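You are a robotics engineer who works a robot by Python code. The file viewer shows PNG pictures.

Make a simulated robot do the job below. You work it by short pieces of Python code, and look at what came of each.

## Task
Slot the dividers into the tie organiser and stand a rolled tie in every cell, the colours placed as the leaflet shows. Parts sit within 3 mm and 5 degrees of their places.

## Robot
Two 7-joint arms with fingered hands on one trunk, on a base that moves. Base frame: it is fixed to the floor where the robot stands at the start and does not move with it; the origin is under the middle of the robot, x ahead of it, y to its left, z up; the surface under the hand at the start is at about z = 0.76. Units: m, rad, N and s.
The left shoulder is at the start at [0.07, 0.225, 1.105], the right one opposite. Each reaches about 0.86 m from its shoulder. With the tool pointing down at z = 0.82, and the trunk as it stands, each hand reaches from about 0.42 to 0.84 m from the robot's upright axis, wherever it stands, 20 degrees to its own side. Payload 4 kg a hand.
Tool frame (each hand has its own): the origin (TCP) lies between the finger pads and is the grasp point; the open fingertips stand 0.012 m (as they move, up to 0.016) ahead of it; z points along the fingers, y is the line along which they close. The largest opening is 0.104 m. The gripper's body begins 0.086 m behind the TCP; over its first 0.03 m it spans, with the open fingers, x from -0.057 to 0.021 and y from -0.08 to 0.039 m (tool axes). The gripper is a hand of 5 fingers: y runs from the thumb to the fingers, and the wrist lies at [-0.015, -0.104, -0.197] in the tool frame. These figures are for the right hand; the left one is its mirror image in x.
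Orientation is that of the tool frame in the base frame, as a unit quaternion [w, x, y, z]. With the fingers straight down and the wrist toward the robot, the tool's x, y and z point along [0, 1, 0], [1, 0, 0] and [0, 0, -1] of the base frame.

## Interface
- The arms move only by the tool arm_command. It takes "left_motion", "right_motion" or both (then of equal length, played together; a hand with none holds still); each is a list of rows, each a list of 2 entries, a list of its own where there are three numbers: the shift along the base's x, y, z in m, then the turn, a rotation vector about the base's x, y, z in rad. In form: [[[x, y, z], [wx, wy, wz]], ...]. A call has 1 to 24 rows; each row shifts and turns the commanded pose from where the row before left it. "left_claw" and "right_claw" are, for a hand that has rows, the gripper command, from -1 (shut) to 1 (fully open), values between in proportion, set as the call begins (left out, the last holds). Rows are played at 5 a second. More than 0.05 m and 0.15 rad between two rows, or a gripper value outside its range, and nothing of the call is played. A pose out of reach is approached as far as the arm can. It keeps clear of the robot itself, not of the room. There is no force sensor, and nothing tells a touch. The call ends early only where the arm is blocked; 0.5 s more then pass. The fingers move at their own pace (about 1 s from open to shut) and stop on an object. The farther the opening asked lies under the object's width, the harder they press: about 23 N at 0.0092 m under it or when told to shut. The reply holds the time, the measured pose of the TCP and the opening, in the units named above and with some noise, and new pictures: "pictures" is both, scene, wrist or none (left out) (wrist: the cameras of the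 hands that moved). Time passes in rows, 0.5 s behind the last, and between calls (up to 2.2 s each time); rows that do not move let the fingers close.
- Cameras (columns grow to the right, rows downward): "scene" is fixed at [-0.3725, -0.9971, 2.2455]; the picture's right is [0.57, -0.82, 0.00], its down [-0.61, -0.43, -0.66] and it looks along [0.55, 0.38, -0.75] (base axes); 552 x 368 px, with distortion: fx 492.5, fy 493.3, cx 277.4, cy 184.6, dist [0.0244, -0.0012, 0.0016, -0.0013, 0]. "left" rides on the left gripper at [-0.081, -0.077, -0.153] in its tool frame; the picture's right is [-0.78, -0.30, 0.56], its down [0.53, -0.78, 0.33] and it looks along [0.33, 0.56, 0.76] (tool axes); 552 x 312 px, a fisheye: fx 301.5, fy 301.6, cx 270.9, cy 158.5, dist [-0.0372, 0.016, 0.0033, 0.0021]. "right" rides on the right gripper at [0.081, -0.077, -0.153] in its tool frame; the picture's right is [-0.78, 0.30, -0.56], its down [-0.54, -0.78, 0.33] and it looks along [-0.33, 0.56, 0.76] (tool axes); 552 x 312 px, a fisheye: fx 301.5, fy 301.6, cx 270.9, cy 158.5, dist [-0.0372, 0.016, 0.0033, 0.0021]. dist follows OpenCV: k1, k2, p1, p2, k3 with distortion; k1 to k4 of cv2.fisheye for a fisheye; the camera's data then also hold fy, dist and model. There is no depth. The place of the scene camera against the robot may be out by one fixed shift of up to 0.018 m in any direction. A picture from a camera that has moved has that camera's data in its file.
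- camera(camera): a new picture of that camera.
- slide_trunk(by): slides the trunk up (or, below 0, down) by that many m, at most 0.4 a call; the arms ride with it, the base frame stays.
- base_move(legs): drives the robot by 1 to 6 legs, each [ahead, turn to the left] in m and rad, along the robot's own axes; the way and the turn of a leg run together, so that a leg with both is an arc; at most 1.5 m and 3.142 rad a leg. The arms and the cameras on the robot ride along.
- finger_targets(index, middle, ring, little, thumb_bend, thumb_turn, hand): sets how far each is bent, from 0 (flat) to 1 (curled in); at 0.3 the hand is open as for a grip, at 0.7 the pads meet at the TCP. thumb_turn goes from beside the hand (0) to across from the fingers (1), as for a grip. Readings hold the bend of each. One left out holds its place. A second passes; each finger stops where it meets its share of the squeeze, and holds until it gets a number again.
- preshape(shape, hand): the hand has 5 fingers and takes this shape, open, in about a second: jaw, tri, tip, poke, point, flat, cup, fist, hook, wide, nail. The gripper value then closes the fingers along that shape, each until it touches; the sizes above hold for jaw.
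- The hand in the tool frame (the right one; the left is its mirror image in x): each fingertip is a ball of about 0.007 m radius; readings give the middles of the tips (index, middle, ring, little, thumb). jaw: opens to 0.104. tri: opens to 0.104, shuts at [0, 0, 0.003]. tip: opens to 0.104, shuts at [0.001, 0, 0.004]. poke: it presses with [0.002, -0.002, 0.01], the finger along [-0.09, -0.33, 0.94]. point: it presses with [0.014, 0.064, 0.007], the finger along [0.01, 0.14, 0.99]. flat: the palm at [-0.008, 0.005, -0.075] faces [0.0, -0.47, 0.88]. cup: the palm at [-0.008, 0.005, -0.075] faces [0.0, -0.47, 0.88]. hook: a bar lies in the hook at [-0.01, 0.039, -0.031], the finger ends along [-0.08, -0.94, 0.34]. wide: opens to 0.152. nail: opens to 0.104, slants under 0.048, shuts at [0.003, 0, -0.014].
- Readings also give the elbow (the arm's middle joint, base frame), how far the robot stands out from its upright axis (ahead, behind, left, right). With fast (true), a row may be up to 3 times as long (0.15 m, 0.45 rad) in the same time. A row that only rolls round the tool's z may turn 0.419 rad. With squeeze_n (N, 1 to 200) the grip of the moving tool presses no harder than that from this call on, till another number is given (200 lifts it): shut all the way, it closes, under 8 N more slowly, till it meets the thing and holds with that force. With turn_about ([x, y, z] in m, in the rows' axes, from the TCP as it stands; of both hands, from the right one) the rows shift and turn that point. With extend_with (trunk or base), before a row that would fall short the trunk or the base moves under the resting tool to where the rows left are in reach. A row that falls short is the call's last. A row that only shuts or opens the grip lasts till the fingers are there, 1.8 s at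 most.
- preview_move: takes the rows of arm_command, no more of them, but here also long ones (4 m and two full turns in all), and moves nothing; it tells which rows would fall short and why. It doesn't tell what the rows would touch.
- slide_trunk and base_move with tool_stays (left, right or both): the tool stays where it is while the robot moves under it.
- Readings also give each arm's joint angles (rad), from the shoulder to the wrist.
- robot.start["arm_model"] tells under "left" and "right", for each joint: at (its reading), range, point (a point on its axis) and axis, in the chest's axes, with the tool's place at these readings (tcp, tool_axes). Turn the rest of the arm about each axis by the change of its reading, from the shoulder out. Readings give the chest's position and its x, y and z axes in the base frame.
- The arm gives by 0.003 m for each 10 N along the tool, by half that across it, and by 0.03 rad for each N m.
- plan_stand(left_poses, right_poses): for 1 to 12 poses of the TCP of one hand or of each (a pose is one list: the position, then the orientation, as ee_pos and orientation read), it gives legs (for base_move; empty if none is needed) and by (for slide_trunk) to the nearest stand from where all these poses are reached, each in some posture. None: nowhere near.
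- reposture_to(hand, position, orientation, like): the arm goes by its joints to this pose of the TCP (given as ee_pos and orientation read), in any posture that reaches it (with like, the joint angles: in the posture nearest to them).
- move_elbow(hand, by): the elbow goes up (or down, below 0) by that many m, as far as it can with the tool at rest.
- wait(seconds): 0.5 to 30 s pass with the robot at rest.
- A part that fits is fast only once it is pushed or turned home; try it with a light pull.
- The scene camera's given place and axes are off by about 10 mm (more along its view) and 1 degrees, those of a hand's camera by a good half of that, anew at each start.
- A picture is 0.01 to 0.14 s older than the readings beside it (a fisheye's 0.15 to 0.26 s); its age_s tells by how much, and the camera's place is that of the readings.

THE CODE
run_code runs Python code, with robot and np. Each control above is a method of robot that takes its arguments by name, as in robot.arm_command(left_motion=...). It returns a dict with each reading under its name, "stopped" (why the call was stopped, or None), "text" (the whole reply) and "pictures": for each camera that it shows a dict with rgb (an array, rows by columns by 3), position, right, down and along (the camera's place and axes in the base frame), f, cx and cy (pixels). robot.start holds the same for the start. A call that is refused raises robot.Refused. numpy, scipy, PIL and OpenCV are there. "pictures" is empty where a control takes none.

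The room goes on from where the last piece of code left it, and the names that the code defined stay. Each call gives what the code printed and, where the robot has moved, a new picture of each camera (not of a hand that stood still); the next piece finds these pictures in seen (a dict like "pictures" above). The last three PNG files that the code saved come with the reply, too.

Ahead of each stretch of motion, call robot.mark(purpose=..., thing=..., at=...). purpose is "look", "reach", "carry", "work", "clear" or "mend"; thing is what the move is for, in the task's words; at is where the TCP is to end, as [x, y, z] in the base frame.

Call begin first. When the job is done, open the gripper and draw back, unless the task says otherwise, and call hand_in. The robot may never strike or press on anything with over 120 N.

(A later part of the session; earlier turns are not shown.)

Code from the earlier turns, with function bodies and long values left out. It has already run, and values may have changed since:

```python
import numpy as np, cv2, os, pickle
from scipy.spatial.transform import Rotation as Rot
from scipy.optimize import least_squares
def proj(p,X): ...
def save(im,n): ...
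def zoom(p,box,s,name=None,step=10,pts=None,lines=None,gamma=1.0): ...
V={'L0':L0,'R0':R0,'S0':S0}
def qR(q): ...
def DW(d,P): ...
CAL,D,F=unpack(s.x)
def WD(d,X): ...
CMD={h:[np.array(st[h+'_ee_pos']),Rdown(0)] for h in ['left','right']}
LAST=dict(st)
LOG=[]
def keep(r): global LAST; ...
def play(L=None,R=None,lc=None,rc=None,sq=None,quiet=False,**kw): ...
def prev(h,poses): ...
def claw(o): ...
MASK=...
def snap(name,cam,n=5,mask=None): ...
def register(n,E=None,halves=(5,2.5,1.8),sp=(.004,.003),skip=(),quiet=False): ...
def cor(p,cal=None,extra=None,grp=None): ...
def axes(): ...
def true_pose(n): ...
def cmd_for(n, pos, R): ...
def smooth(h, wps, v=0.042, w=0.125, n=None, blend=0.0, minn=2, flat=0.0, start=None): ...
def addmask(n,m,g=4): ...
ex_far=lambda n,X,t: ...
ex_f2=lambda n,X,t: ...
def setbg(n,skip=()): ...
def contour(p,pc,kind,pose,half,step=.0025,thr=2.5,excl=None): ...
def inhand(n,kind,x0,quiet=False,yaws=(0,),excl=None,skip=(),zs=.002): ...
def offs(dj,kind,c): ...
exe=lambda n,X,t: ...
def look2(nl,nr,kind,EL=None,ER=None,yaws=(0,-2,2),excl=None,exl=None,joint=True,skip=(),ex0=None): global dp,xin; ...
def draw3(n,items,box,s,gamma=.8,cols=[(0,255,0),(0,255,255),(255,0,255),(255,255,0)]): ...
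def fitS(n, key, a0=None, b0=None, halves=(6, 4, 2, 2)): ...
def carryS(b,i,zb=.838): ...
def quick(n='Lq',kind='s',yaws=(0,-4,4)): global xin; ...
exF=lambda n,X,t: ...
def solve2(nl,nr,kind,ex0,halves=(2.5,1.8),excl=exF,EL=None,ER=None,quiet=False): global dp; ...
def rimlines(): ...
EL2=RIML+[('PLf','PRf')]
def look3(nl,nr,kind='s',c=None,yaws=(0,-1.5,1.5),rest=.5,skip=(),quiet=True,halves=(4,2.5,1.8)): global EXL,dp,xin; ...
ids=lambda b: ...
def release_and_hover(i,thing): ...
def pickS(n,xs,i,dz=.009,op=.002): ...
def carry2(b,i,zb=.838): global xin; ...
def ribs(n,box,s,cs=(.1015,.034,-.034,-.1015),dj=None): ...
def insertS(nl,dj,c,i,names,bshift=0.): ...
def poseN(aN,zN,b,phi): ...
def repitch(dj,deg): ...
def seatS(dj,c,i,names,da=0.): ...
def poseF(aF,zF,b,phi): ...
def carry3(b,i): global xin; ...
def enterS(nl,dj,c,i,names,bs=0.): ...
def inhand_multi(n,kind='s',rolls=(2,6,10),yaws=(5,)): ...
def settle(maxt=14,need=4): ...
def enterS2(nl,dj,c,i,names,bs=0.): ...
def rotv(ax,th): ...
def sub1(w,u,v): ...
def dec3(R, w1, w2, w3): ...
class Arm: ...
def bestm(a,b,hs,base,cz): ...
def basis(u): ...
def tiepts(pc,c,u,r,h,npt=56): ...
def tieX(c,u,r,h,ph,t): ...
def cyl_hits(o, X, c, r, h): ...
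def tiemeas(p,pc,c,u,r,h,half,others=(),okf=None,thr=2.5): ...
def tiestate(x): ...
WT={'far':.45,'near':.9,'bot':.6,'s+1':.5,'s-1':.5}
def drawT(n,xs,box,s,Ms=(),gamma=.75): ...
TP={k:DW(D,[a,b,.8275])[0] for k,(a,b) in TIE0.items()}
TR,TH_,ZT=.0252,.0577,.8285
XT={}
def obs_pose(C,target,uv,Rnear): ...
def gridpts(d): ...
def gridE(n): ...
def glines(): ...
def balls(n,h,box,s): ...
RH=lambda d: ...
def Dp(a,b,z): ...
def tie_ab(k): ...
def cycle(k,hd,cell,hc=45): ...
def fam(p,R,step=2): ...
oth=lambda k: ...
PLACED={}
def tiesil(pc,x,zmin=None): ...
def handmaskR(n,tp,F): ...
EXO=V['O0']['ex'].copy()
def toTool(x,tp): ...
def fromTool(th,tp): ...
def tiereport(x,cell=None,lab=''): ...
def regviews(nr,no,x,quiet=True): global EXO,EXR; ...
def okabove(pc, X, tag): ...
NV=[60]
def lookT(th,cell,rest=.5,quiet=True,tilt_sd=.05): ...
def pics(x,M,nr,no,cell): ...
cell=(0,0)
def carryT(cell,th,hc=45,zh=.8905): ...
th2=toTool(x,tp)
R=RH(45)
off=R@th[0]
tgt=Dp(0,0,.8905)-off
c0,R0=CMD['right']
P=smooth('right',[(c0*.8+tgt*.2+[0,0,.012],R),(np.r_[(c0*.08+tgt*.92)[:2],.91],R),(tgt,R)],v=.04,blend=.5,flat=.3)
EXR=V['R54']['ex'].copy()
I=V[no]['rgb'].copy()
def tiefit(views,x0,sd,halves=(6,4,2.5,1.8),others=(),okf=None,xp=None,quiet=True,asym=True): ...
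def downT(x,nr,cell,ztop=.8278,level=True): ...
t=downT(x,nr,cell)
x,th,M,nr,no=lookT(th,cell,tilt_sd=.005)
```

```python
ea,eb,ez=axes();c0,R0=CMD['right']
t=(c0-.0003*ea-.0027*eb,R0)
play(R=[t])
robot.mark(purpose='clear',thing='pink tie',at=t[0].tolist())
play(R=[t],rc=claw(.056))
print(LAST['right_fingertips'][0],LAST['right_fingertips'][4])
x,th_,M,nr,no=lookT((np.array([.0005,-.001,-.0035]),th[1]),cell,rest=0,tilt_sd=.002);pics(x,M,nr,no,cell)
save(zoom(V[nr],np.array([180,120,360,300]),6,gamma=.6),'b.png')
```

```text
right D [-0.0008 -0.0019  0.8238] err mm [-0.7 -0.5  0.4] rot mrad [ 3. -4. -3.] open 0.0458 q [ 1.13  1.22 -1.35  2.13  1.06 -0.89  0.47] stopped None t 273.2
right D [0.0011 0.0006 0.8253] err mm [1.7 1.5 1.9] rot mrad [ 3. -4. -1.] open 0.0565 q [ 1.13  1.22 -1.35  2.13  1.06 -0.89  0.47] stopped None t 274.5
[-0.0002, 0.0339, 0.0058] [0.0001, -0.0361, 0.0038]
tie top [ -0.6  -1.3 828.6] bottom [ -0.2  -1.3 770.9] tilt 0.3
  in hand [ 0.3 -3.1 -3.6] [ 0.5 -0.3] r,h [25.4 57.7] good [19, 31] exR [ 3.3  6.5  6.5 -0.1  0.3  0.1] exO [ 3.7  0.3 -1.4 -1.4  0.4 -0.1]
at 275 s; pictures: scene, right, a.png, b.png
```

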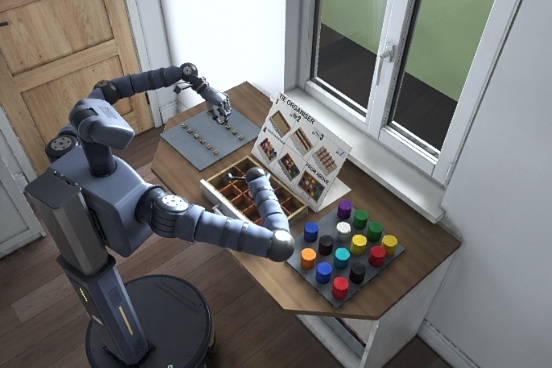

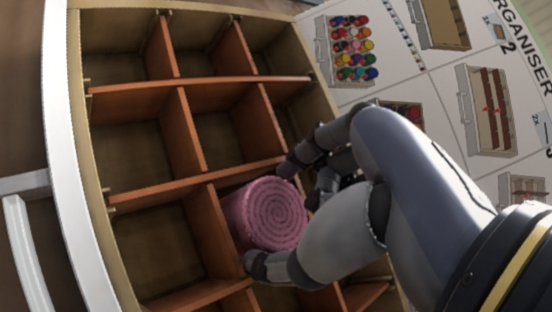

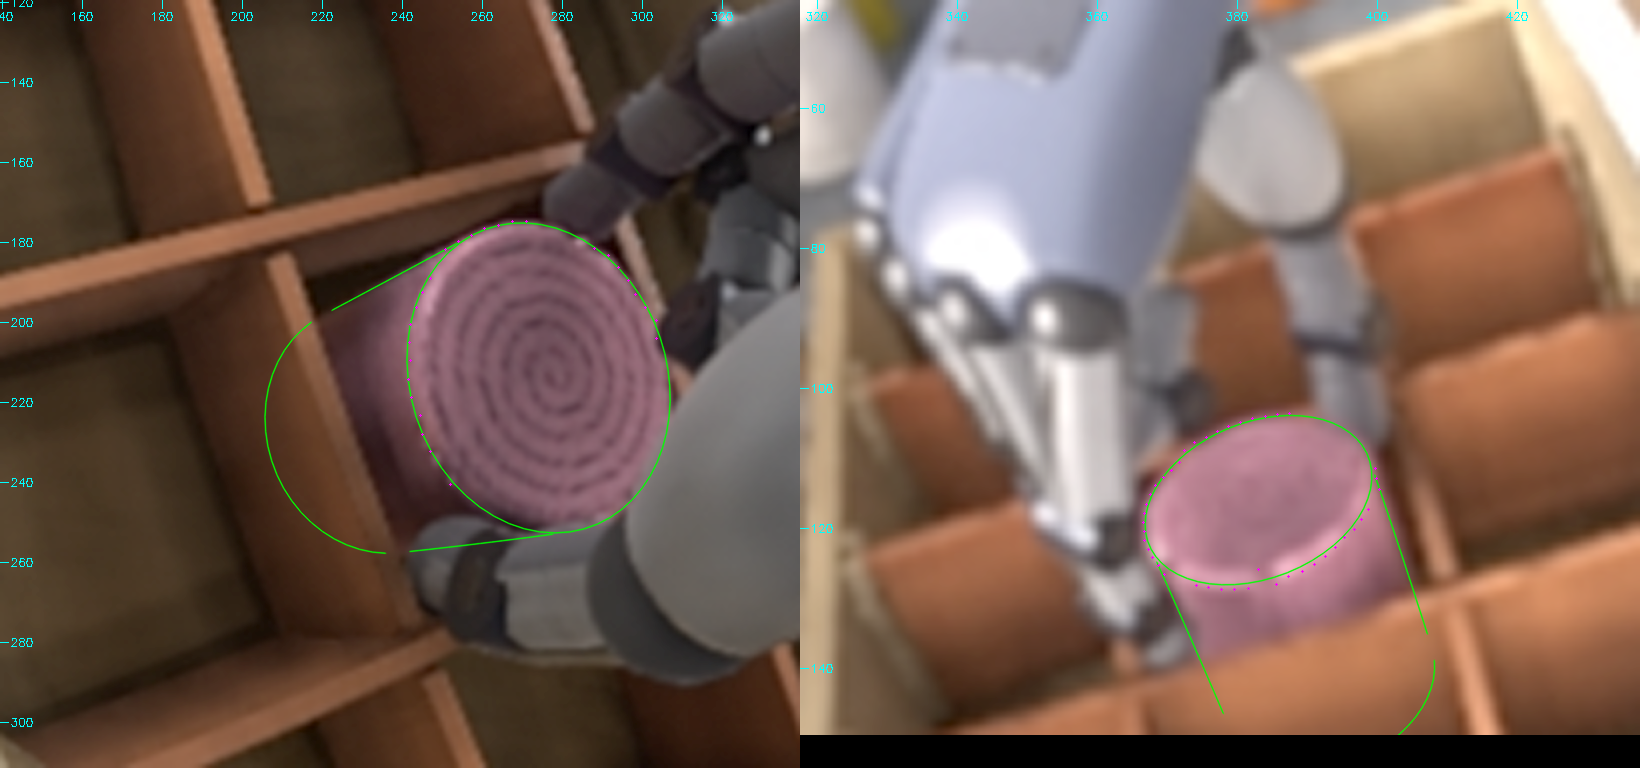

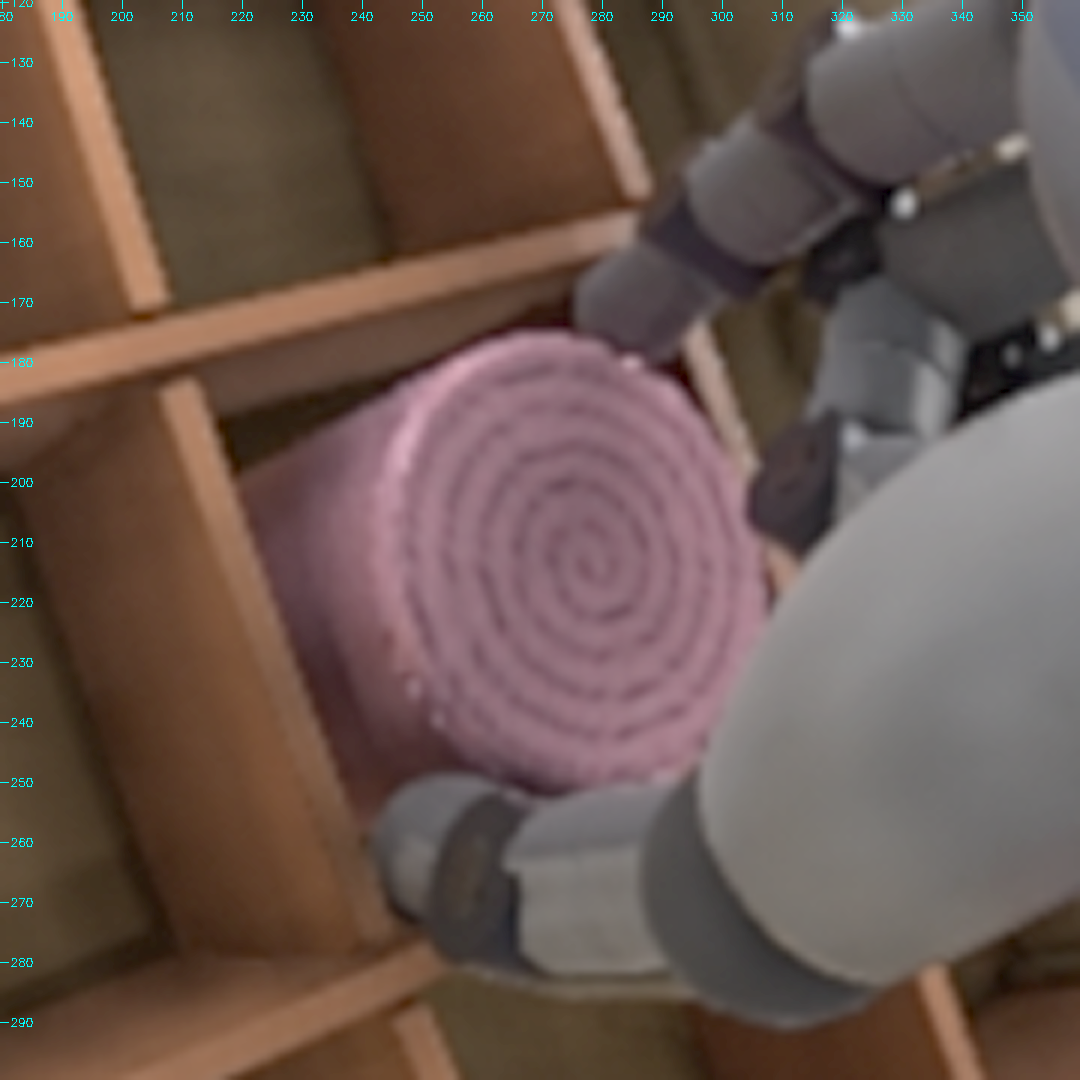

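```python
def shift(n1,n2,box):
    x0,y0,x1,y1=box;A=V[n1]['rgb'][y0:y1,x0:x1].mean(2).astype(np.float32);B_=V[n2]['rgb'][y0:y1,x0:x1].mean(2).astype(np.float32)
    W=np.eye(2,3,dtype=np.float32);cc,W=cv2.findTransformECC(A,B_,W,cv2.MOTION_TRANSLATION);return W[:,2].round(2)
for n1,n2 in (('O0','O61'),('O61','O62'),('O62','O63')):
    print(n1,n2,'drawer left',shift(n1,n2,(305,190,400,265)),'panel',shift(n1,n2,(440,80,520,240)),'leaflet',shift(n1,n2,(205,55,260,95)),'room',shift(n1,n2,(480,5,550,70)))
print(len(LOG));print([(l['clock'],l['chest position']) for l in LOG[-8:]])
```

```text
O0 O61 drawer left [ 0.08 -0.06] panel [ 0.16 -0.  ] leaflet [-0.   -0.06] room [-0.01  0.04]
O61 O62 drawer left [-0.08  0.05] panel [-0.06  0.04] leaflet [0.01 0.1 ] room [-0.01 -0.01]
O62 O63 drawer left [ 0.09 -0.25] panel [ 0.06 -0.23] leaflet [ 0.15 -0.2 ] room [0.07 0.09]
224
[(265.9, [0.1059, -0.0006, 1.1073]), (267.6, [0.106, -0.0008, 1.1073]), (270.0, [0.1057, 0.0002, 1.1049]), (270.5, [0.1057, 0.0002, 1.1049]), (272.1, [0.1054, -0.0002, 1.1043]), (272.6, [0.1053, -0.0001, 1.1043]), (273.2, [0.1052, -0.0001, 1.1042]), (274.5, [0.1057, 0.0002, 1.1043])]
at 275 s; pictures: none, as the robot has not moved
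```

```python
CELL={'pink':(0,0),'white':(0,.068),'purple':(0,-.068),'black1':(0,.1355),'teal':(0,-.1355),
 'red2':(.068,.1355),'orange':(.068,.068),'yellow2':(.068,0),'green2':(.068,-.068),'blue1':(.068,-.1355),
 'blue2':(-.068,.1355),'red1':(-.068,.068),'black2':(-.068,0),'yellow1':(-.068,-.068),'green1':(-.068,-.1355)}
for k in CELL: CELL[k]=(CELL[k][0],{.068:.0678,-.068:-.0678}.get(CELL[k][1],CELL[k][1]))
PLACED['pink']=x.copy()
cname=lambda k:k.rstrip('12')+' tie'
def transit(k,hd,prevk=None,zh=.864):
    c0,R0=CMD['right'];a,b=tie_ab(k);hov=Dp(a,b,zh);R=RH(hd);d=hov-c0;d[2]=0;d/=np.linalg.norm(d)
    P=smooth('right',[(c0+[0,0,.05],R0),(np.r_[(hov-.02*d)[:2],.885],R),(hov,R)],v=.045,w=.14,blend=.5,flat=.3)
    txt=prev('right',P).split('\n')[0];assert 'every row' in txt and len(P)<=24,(len(P),txt)
    robot.mark(purpose='reach',thing=cname(k),at=Dp(a,b,.826).tolist())
    play(R=P);keep(robot.wait(seconds=.5))
def check_placed(ks,no=None,quiet=False):
    # placed ties as the watching camera sees them, with the right hand away
    if no is None:
        NV[0]+=1;no='O%d'%NV[0];snap(no,'left',n=6,mask='Lo')
    V[no]['ex']=EXO.copy();tp=(np.array(LAST['right_ee_pos']),qR(LAST['right_orientation']));V[no]['mask']=MASK['Lo'].copy()
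    addmask(no,handmaskR(no,tp,LAST['right_fingertips']),2);V[no]['tmask']=V[no]['mask'].copy()
    for q in PLACED.values(): addmask(no,tiesil(cor(V[no]),q,.8205),1)
    register(no,E=EL2+gridE(no),sp=(.004,.003),halves=(2,1.8),quiet=True);Ms=[]
    for k in ks:
        x0=np.r_[Dp(*CELL[k],ZP),0,0,.0254,TH_];x,M,g,cv_=tiefit([no],x0,[.004,.004,1e-4,1e-4,1e-4,.0003,1e-5],halves=(3,2,1.8),okf=okabove)
        Ms.append((x,M));print('   placed',k,((WD(D,[x[:3]])[0][:2]-CELL[k])*1000).round(1),'r',round(x[5]*1000,1),g)
    return no,Ms
ZP=.8283
def hoverlook(k):
    NV[0]+=1;n='R%d'%NV[0];snap(n,'right',n=5,mask='Rg');V[n]['tmask']=MASK['Rg'];V[n]['ex']=np.r_[0,0,0,0,0,.0009]
    x,M,g,cv_=tiefit([n],XT[k],[.01,.01,1e-4,1e-4,1e-4,.0003,.0004],others=oth(k),halves=(6,4,2.5,1.8))
    print(k,'vs map',((WD(D,[x[:3]])[0]-WD(D,[XT[k][:3]])[0])*1000).round(1),'r,h',(x[5:]*1000).round(1),g,(cv_[:2]*1000).round(2))
    return n,x,M
transit('white',45)
no,Ms=check_placed(['pink'])
nh,xh,Mh=hoverlook('white')
save(drawT(nh,[xh],[150,140,350,312],5,[Mh]),'a.png');save(drawT(no,[m[0] for m in Ms],[300,40,510,250],5,[m[1] for m in Ms]),'b.png')
```

```text
right D [ 0.1301 -0.3379  0.8633] err mm [ 0.7  0.9 -0.7] rot mrad [ 1. -3. -3.] open 0.0574 q [ 1.13  1.35 -1.15  1.06  2.02 -1.11 -0.99] stopped None t 278.1
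   placed pink [-0.7 -2.1] r 25.5 [45]
white vs map [-0.8  0.3  0. ] r,h [25.7 57.5] [75] [0.18 0.12]
at 279 s; pictures: scene, right, a.png, b.png
```

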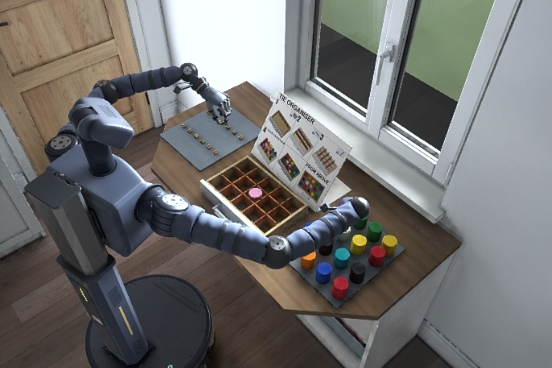

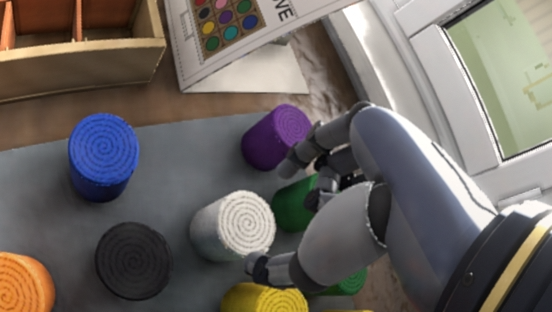

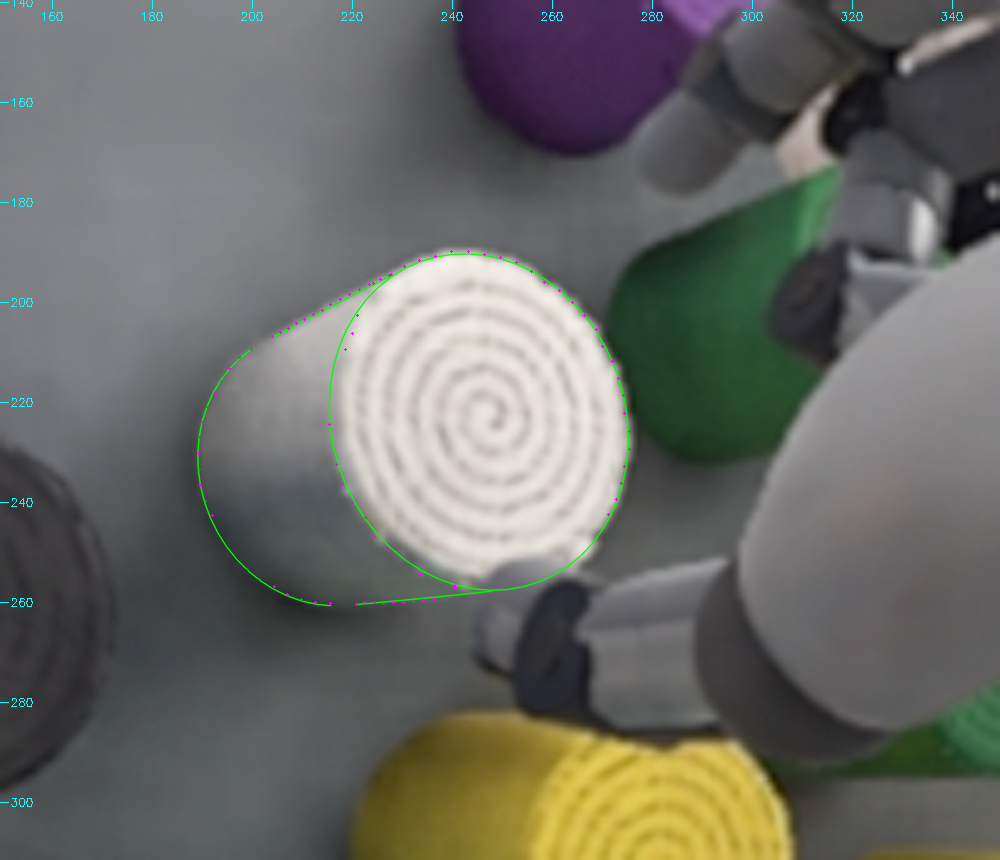

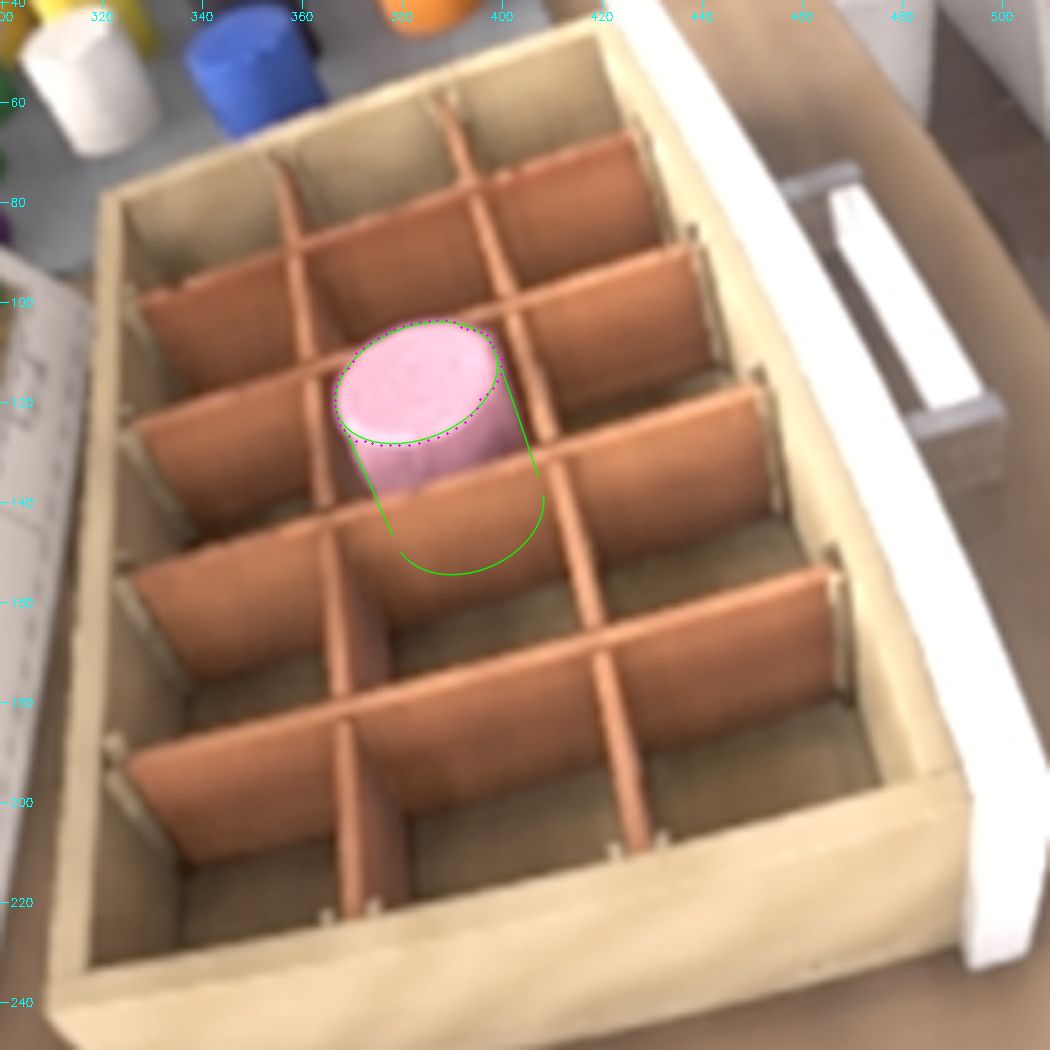

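```python
ZGT=.8266
def pickT(k,nh,xh,hd,op=.047):
    pg,Rg=cmd_for(nh,np.r_[xh[:2],ZGT],RH(hd))
    play(R=smooth('right',[(pg,Rg)],n=5),rc=claw(.064))
    play(R=[(pg,Rg)],rc=claw(op),sq=200)
    F=np.array(LAST['right_fingertips'])*1000;print('tips',F[0],F[4],'sep',round(F[0][1]-F[4][1],1))
    NV[0]+=1;n='R%d'%NV[0];snap(n,'right',n=3,mask='Rg');V[n]['tmask']=MASK['Rg'];V[n]['ex']=np.r_[0,0,0,0,0,.0009]
    x,M,g,cv_=tiefit([n],np.r_[xh[:3],0,0,xh[5:]],[.004,.004,1e-4,.01,.01,.0002,.0003],others=oth(k),halves=(4,2.5,1.8))
    th=toTool(x,true_pose(n));print('in hand',(th[0]*1000).round(1),g)
    ok=59<F[0][1]-F[4][1]<67 and abs(th[0][0])<.004 and -.0055<th[0][2]<0
    return th,ok,(n,x,M)
def carryT(k,th,hc=45,zh=.8915,via=None):
    c0,R0=CMD['right'];R=RH(hc);off=R@(th[0]+[0,-.001,0]);off[2]=0;tgt=Dp(*CELL[k],zh)-off-np.r_[OFFR[:2],0]
    w=[(c0+[0,0,.085],R0)]+([(Dp(*via,.912),R)] if via else []);d=tgt-w[-1][0];d[2]=0;d/=np.linalg.norm(d)
    P=smooth('right',w+[(np.r_[(tgt-d*.02)[:2],.912],R),(tgt,R)],v=.042,w=.14,blend=.55,flat=.3)
    txt=prev('right',P).split('\n')[0];assert 'every row' in txt and len(P)<=24,(len(P),txt)
    robot.mark(purpose='carry',thing=cname(k),at=Dp(*CELL[k],.826).tolist())
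    play(R=P);del TP[k]
OFFR=np.array([.0012,0,0])
def others_seen(nr,no,skip=None):
    # refit the placed ties in both pictures
    for k in PLACED:
        if k==skip: continue
        x0=np.r_[Dp(*CELL[k],ZP),0,0,.0253,TH_];uv=proj(cor(V[nr]),x0[:3])[0]
        if not(20<uv[0]<530 and 15<uv[1]<300) or V[nr]['tmask'][int(uv[1]),int(uv[0])]: continue
        x,M,g,cv_=tiefit([nr,no],x0,[.004,.004,.0007,1e-4,1e-4,.0003,1e-5],halves=(4,2.5,1.8),okf=okabove)
        if g[0]>=25: print('   placed',k,((WD(D,[x[:3]])[0]-np.r_[CELL[k],0])*1000).round(1),'r',round(x[5]*1000,1),g);MEAS.setdefault(k,[]).append(np.r_[WD(D,[x[:3]])[0]-np.r_[CELL[k],0],g[0]])
MEAS={}
def hide_held(nr,no,x):
    for n in (nr,no):
        m=V[n]['tmask'].copy();m[:312]|=cv2.dilate(tiesil(cor(V[n]),x),np.ones((3,3),np.uint8))>0;V[n]['tmask']=m
th,ok,info=pickT('white',nh,xh,45)
assert ok
carryT('white',th)
x,th,M,nr,no=lookT(th,CELL['white']);pics(x,M,nr,no,CELL['white']);hide_held(nr,no,x);others_seen(nr,no)
print(LAST['right_fingertips'][0],LAST['right_fingertips'][4])
```

```text
right D [ 0.1277 -0.3417  0.8261] err mm [-0.3 -0.1  0.1] rot mrad [ 2. -4. -4.] open 0.0631 q [ 1.04  1.34 -1.15  1.03  2.08 -1.05 -1.06] stopped None t 279.9
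right D [ 0.128  -0.3406  0.826 ] err mm [ 0.3  0.9 -0. ] rot mrad [-1. -5. -7.] open 0.0464 q [ 1.04  1.34 -1.15  1.03  2.08 -1.05 -1.06] stopped None t 281.2
tips [ 0.2 30.   4.6] [  0.2 -30.9   3.4] sep 60.9
in hand [ 1.1 -0.7 -1.9] [52]
right D [-0.0005  0.0679  0.8915] err mm [-1.3  0.2 -0. ] rot mrad [ 3. -4.  1.] open 0.0464 q [ 1.31  1.02 -1.31  2.13  1.12 -1.12  0.61] stopped None t 285.1
tie top [  0.3   1.5 892.3] bottom [  1.2   0.5 834.6] tilt 1.3
  in hand [ 1.  -0.7 -0.7] [1.6 0.3] r,h [25.6 57.7] good [61, 72] exR [ 3.1  3.3  6.1  0.3  0.4 -0.3] exO [ 3.3 -1.  -1.  -1.8  0.5  0.1]
[-0.0011, 0.0308, 0.0048] [0.0001, -0.0319, 0.0032]
at 286 s; pictures: scene, right, a.png
```

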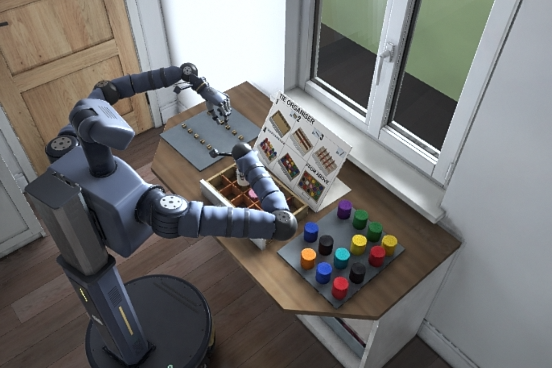

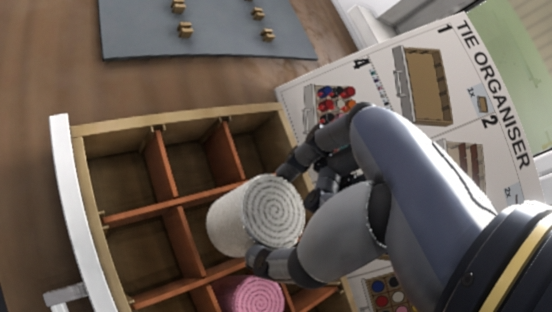

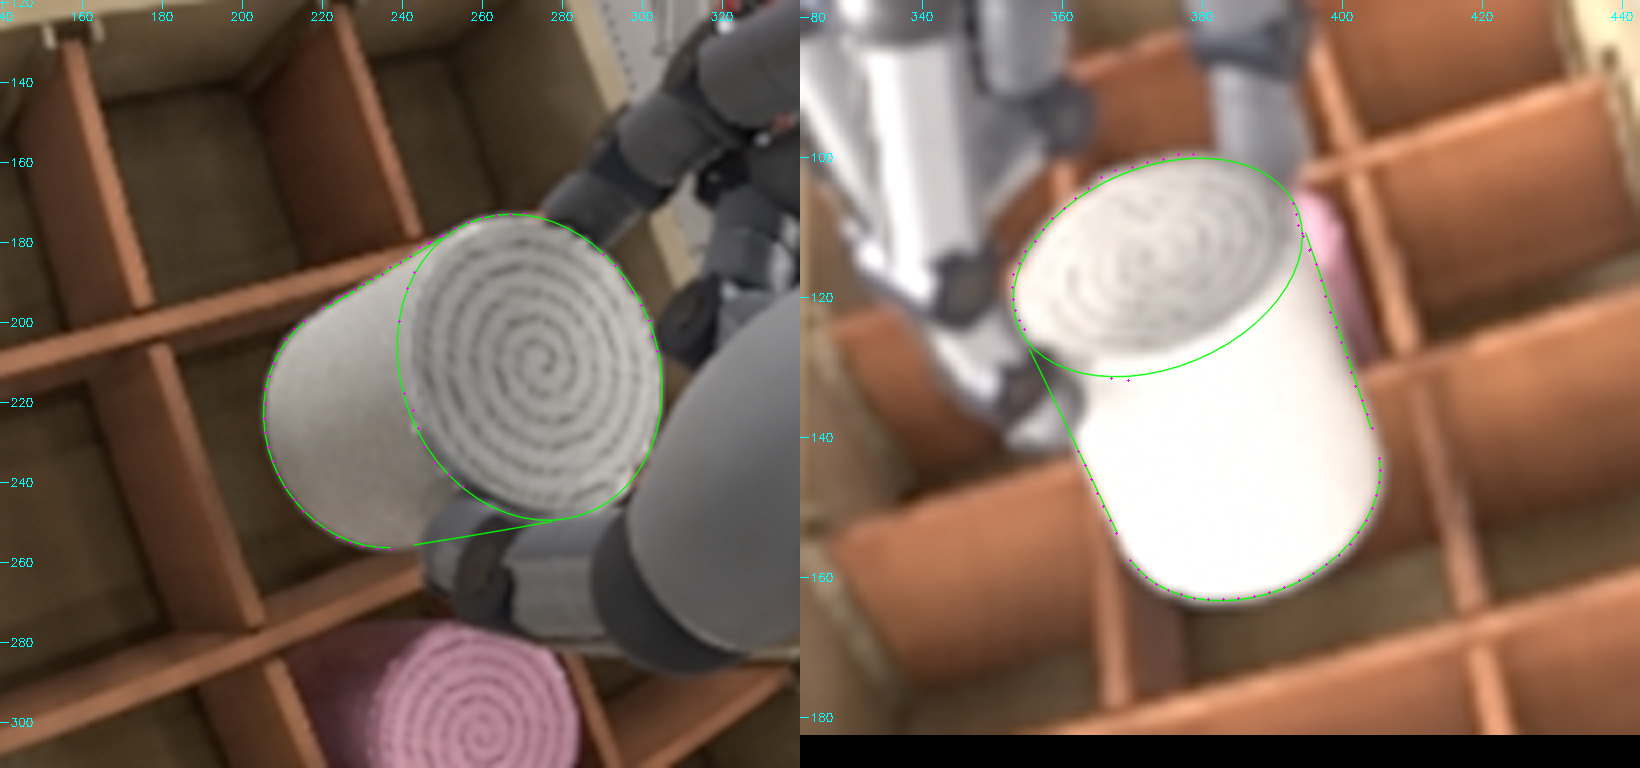

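```python
def lookIn(th,rh,cell,rest=.5,sd=.0007):
    if rest: keep(robot.wait(seconds=rest))
    NV[0]+=1;nr,no='R%d'%NV[0],'O%d'%NV[0]
    snap(nr,'right',n=5,mask='Rg');snap(no,'left',n=5,mask='Lo');V[nr]['tmask']=MASK['Rg'];V[nr]['ex']=EXR.copy();V[no]['ex']=EXO.copy()
    x=fromTool(th,true_pose(nr));regviews(nr,no,x);tp=true_pose(nr);x0=fromTool(th,tp);x0[5:]=rh;tiereport(x0,cell,'rigid')
    x,M,g,cv_=tiefit([nr,no],x0,[sd,sd,sd,.002,.002,.0002,1e-5],halves=(3,2,1.8),okf=okabove)
    tiereport(x,cell,'fit  ');t2=toTool(x,tp);print('  in hand',(t2[0]*1000).round(1),'good',g,'exR',(EXR*1000).round(1))
    return x,M,nr,no
def placeT(k,x,th,nr,ztop=.8283,tol=.0013,op=.054):
    cell=CELL[k];rh=x[5:].copy();t=downT(x,nr,cell,ztop=ztop)
    play(R=smooth('right',[t],n=7))
    x,M,nr,no=lookIn(th,rh,cell);c,u,r,h=tiestate(x);e=Dp(*cell,0)-(c-.5*h*u);e[2]=0;dz=ztop-c[2]
    if np.linalg.norm(e)>.004 or abs(dz)>.004: pics(x,M,nr,no,cell);print('CHECK');return x,False
    c0,R0=CMD['right']
    if np.linalg.norm(e)>tol or dz<-.0015:
        c0=c0+e+[0,0,min(dz,0)];play(R=[(c0,R0)]);print('  nudged',(np.array(axes())@e*1000).round(1),round(dz*1000,1))
    robot.mark(purpose='clear',thing=cname(k),at=(c0+[0,0,.05]).tolist())
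    play(R=[(c0,R0)],rc=claw(op))
    F=np.array(LAST['right_fingertips'])*1000;print('tips',F[0],F[4],'sep',round(F[0][1]-F[4][1],1))
    x,M,nr,no=lookIn(th,rh,cell,rest=0,sd=.0015);pics(x,M,nr,no,cell);PLACED[k]=x.copy()
    return x,F[0][1]-F[4][1]>66
x,ok=placeT('white',x,th,nr);print(ok)
```

```text
right D [0.0007 0.0682 0.8275] err mm [ 0.5  1.6 -0. ] rot mrad [2. 1. 4.] open 0.0464 q [ 1.17  1.02 -1.36  2.09  0.99 -0.99  0.62] stopped None t 287.3
rigid top [ -0.2   0.5 829.1] bottom [ -0.4   0.3 771.4] tilt 0.3
fit   top [ -0.5   0.4 829.1] bottom [ -0.7   0.2 771.4] tilt 0.3
  in hand [ 1.1 -1.  -0.7] good [28, 32] exR [ 3.1  3.1  6.7  0.2  0.4 -0.9]
right D [0.0006 0.0682 0.8278] err mm [0.4 1.6 0.3] rot mrad [ 1. -1.  1.] open 0.0565 q [ 1.17  1.02 -1.36  2.09  0.99 -0.99  0.62] stopped None t 288.8
tips [-1.1 35.   5.2] [  0.  -34.8   2.7] sep 69.8
rigid top [ -0.2   0.5 829.4] bottom [ -0.4   0.3 771.7] tilt 0.3
fit   top [  0.   -0.4 828.3] bottom [ -0.2  -0.6 770.6] tilt 0.3
  in hand [ 0.1 -1.2  0.3] good [26, 44] exR [ 3.2  2.6  6.9  0.1  0.4 -0.8]
True
at 289 s; pictures: scene, right, a.png
```

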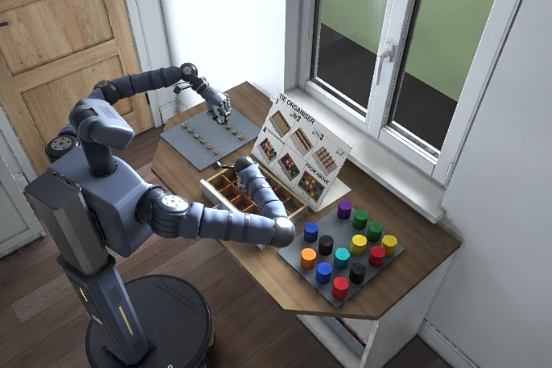

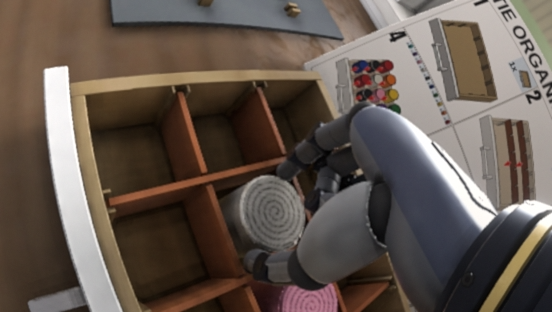

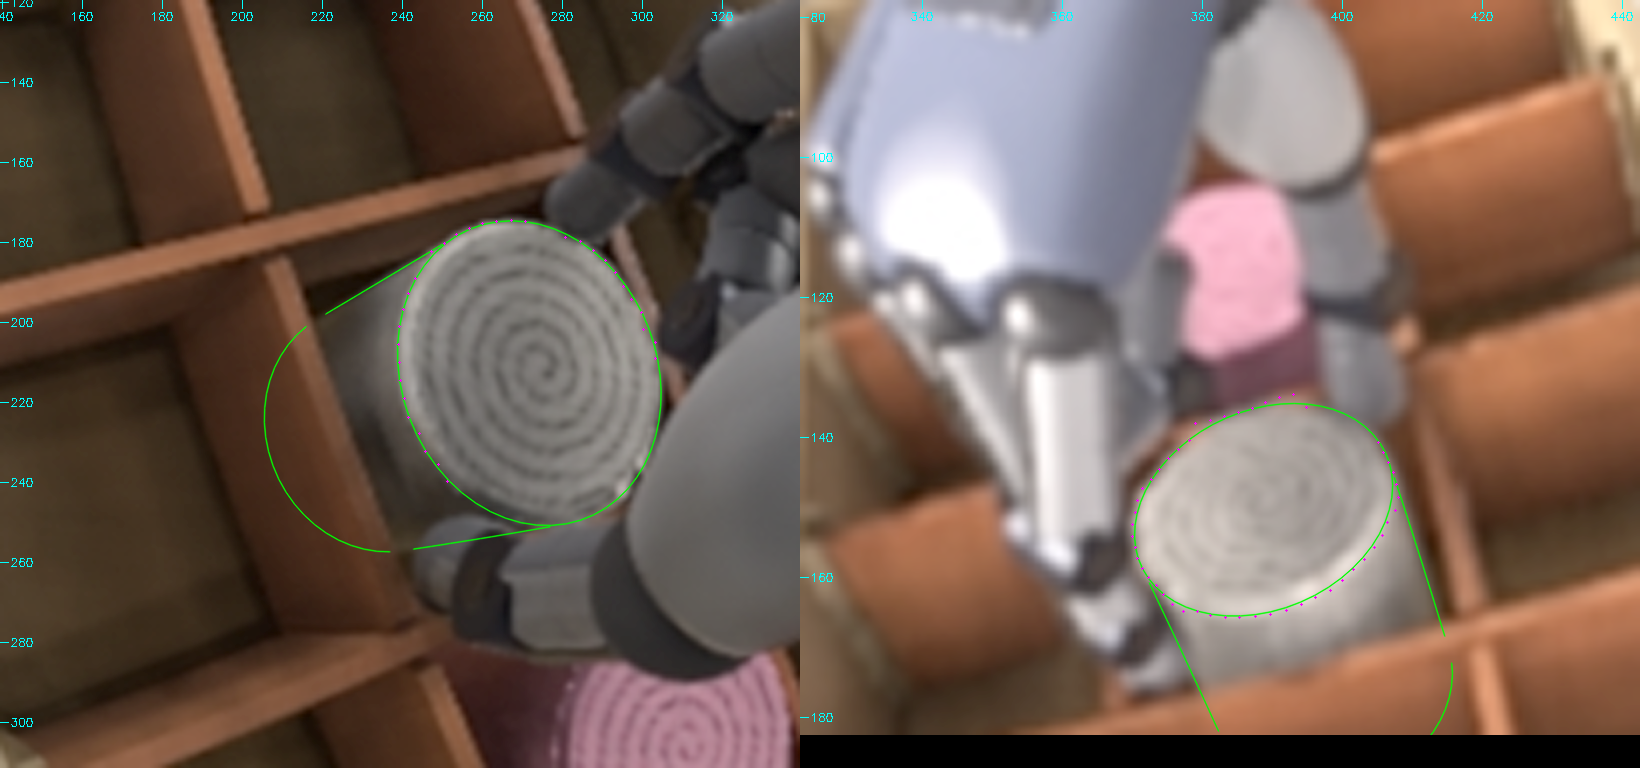

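```python
LF=np.array([[.169,.228,.762],[.151,-.192,.762],[.292,-.203,1.026],[.318,.222,1.026]])
_u,_v=np.meshgrid(np.linspace(0,1,60),np.linspace(0,1,45));_u=_u.ravel()[:,None];_v=_v.ravel()[:,None]
LFP=DW(D,(LF[0]*(1-_u)+LF[1]*_u)*(1-_v)+(LF[3]*(1-_u)+LF[2]*_u)*_v)
from scipy.spatial import cKDTree
LFT=cKDTree(LFP)
HS_=np.array([[0,.039,.004,.008],[.003,.052,-.025,.011],[.008,.045,-.06,.014],[0,-.039,.003,.009],[0,-.045,-.04,.016],[-.012,.03,-.042,.014],[-.045,.03,-.05,.014],[-.045,.03,-.085,.016],[.01,.03,-.085,.016],[-.015,-.03,-.12,.045],[-.015,-.1,-.19,.055],[.081,-.077,-.153,.03]])
def clearance(P,held=False):
    S=HS_ if not held else np.vstack([HS_,[[0,0,z_,.028] for z_ in (.01,.03,.045)]])
    lp,lR=CMD['left'];LS_=HS_*[-1,1,1,1];LS_[0,1]=.018;LS_[3,1]=-.018;LX=lp+LS_[:,:3]@lR.T;m1=m2=9
    for p,R in P:
        X=p+S[:,:3]@R.T;m1=min(m1,(LFT.query(X)[0]-S[:,3]).min())
        m2=min(m2,(np.linalg.norm(X[:,None]-LX[None],axis=2)-S[:,3][:,None]-LS_[:,3][None]).min())
    return round(m1,3),round(m2,3)
def checked(P,held):
    cl=clearance(P,held);txt=prev('right',P).split('\n')[0];print('  rows',len(P),'clear of leaflet, left hand',cl,txt[:150])
    assert 'every row' in txt and len(P)<=24 and min(cl)>.018
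def transit(k,hd,via=None,zh=.864):
    c0,R0=CMD['right'];a,b=tie_ab(k);hov=Dp(a,b,zh);R=RH(hd);w=[(c0+[0,0,.05],R0)]
    if via:
        pv=Dp(*via,.885);f=np.linalg.norm(pv-c0)/(np.linalg.norm(pv-c0)+np.linalg.norm(hov-pv));w.append((pv,Rot.from_matrix(np.array([R0,R])).mean(weights=[1-f,f]).as_matrix()))
    d=hov-w[-1][0];d[2]=0;d/=np.linalg.norm(d)
    P=smooth('right',w+[(np.r_[(hov-.02*d)[:2],.885],R),(hov,R)],v=.045,w=.14,blend=.7 if via else .5,flat=.3);checked(P,False)
    robot.mark(purpose='reach',thing=cname(k),at=Dp(a,b,.826).tolist())
    play(R=P);keep(robot.wait(seconds=.5))
def carryT(k,th,hc=45,zh=.8925,via=None):
    c0,R0=CMD['right'];R=RH(hc);off=R@(th[0]+[0,-.0005,0]);off[2]=0;tgt=Dp(*CELL[k],zh)-off-np.r_[OFFR[:2],0]
    w=[(c0+[0,0,.088],R0)]
    if via:
        pv=Dp(*via,.913);f=np.linalg.norm(pv-c0)/(np.linalg.norm(pv-c0)+np.linalg.norm(tgt-pv));w.append((pv,Rot.from_matrix(np.array([R0,R])).mean(weights=[1-f,f]).as_matrix()))
    d=tgt-w[-1][0];d[2]=0;d/=np.linalg.norm(d)
    P=smooth('right',w+[(np.r_[(tgt-d*.02)[:2],.913],R),(tgt,R)],v=.043,w=.14,blend=.55,flat=.35);checked(P,True)
    robot.mark(purpose='carry',thing=cname(k),at=Dp(*CELL[k],.826).tolist())
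    play(R=P);del TP[k]
ZGT=.8258
def fetch(k,hd,via=None,hc=45,last=None):
    global nh,xh,th,x,nr,no,M
    transit(k,hd,via)
    if last: check_placed([last])
    nh,xh,Mh=hoverlook(k)
    if np.linalg.norm(xh[:2]-XT[k][:2])>.006 or sum(len(m[1]) for m in Mh)<35:
        save(drawT(nh,[xh],[150,140,350,312],5,[Mh]),'a.png');raise RuntimeError('hover fit')
    th,ok,info=pickT(k,nh,xh,hd)
    save(np.hstack([drawT(nh,[xh],[170,150,330,290],4,[Mh]),drawT(info[0],[info[1]],[180,140,340,280],4,[info[2]])]),'b.png')
    assert ok,'grip'
    carryT(k,th,hc=hc,via=via)
    x,th,M,nr,no=lookT(th,CELL[k]);pics(x,M,nr,no,CELL[k]);hide_held(nr,no,x);others_seen(nr,no)
    print(LAST['right_fingertips'][0],LAST['right_fingertips'][4])
    T=WD(D,[x[:3]])[0];return np.abs(T[:2]-CELL[k]).max()<.006 and -.0055<th[0][2]<.0015 and np.hypot(x[3],x[4])<.07
def do(k,hd,via=None,hc=45,last=None):
    ok=fetch(k,hd,via,hc,last)
    if not ok: print('STOP at hover');return
    import shutil;shutil.copy('a.png','c.png')
    x2,ok=placeT(k,x,th,nr);print('released',ok)
do('purple',0,via=(.10,-.25),last='white')
```

```text
rows 15 clear of leaflet, left hand (np.float64(0.047), np.float64(0.128)) every row is in reach
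right D [ 0.2084 -0.2711  0.8647] err mm [-2.8  1.3  0.7] rot mrad [0. 0. 4.] open 0.0567 q [ 1.24  1.2  -1.23  1.25  1.25 -0.94  0.34] stopped None t 292.3
   placed white [-0.2 -0.7] r 25.5 [52]
purple vs map [-1.4  0.3  0. ] r,h [25.6 57.5] [71] [0.15 0.21]
right D [ 0.2111 -0.2725  0.8259] err mm [0.3 0.5 1. ] rot mrad [ 2. -1.  2.] open 0.0674 q [ 1.16  1.18 -1.24  1.22  1.24 -0.85  0.35] stopped None t 294.1
right D [ 0.2112 -0.2725  0.826 ] err mm [0.4 0.4 1.1] rot mrad [ 2. -1.  2.] open 0.0447 q [ 1.16  1.18 -1.24  1.22  1.24 -0.85  0.35] stopped None t 295.6
tips [-0.4 28.2  4.3] [ -0.2 -33.7   3.8] sep 61.9
in hand [-0.  -2.5 -1.5] [59]
  rows 13 clear of leaflet, left hand (np.float64(0.046), np.float64(0.229)) every row is in reach
right D [ 0.0003 -0.0648  0.8922] err mm [-0.4  1.3 -0.3] rot mrad [ 2. -1.  1.] open 0.045 q [ 1.16  1.42 -1.19  2.15  1.38 -0.94  0.21] stopped None t 298.6
tie top [ -2.6   1.6 893.2] bottom [ -2.6   1.  835.7] tilt 0.6
  in hand [ 0.7 -4.1 -1. ] [0.7 0.6] r,h [25.6 57.5] good [62, 66] exR [ 3.   0.3  6.7 -0.8  1.4 -1.2] exO [ 2.8 -1.6 -2.  -2.   0.7  0. ]
   placed pink [ -1.2  -1.5 828.7] r 25.4 [43, 48]
   placed white [ -0.4  -0.5 828.6] r 25.4 [38, 48]
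[-0.0006, 0.0291, 0.0051] [-0.0001, -0.0346, 0.003]
right D [ 0.0026 -0.0669  0.8271] err mm [-0.9  0.4 -0.5] rot mrad [ 2. -1.  1.] open 0.0453 q [ 1.03  1.39 -1.26  2.1   1.24 -0.78  0.22] stopped None t 300.8
rigid top [  0.9  -0.6 828.2] bottom [  0.7  -1.1 770.7] tilt 0.5
fit   top [  0.7  -0.7 828.4] bottom [  0.5  -1.2 770.9] tilt 0.5
  in hand [ 0.8 -4.2 -1.2] good [25, 29] exR [ 5.4  1.1  7.7  1.3  1.1 -0.6]
right D [ 0.0019 -0.0671  0.8267] err mm [-1.6  0.4 -0.9] rot mrad [ 2. -1.  1.] open 0.0556 q [ 1.03  1.4  -1.26  2.1   1.24 -0.78  0.22] stopped None t 302.6
tips [ 1.  33.1  4.2] [ -0.2 -35.9   3.3] sep 69.0
rigid top [  0.5  -0.9 828.3] bottom [  0.3  -1.4 770.8] tilt 0.5
fit   top [  1.   -0.7 828.3] bottom [  0.8  -1.2 770.8] tilt 0.6
  in hand [ 0.5 -3.5 -1. ] good [24, 36] exR [ 5.8  2.6  7.7  1.6 -0.2 -0.8]
released True
at 303 s; pictures: scene, right, b.png, c.png, a.png
```

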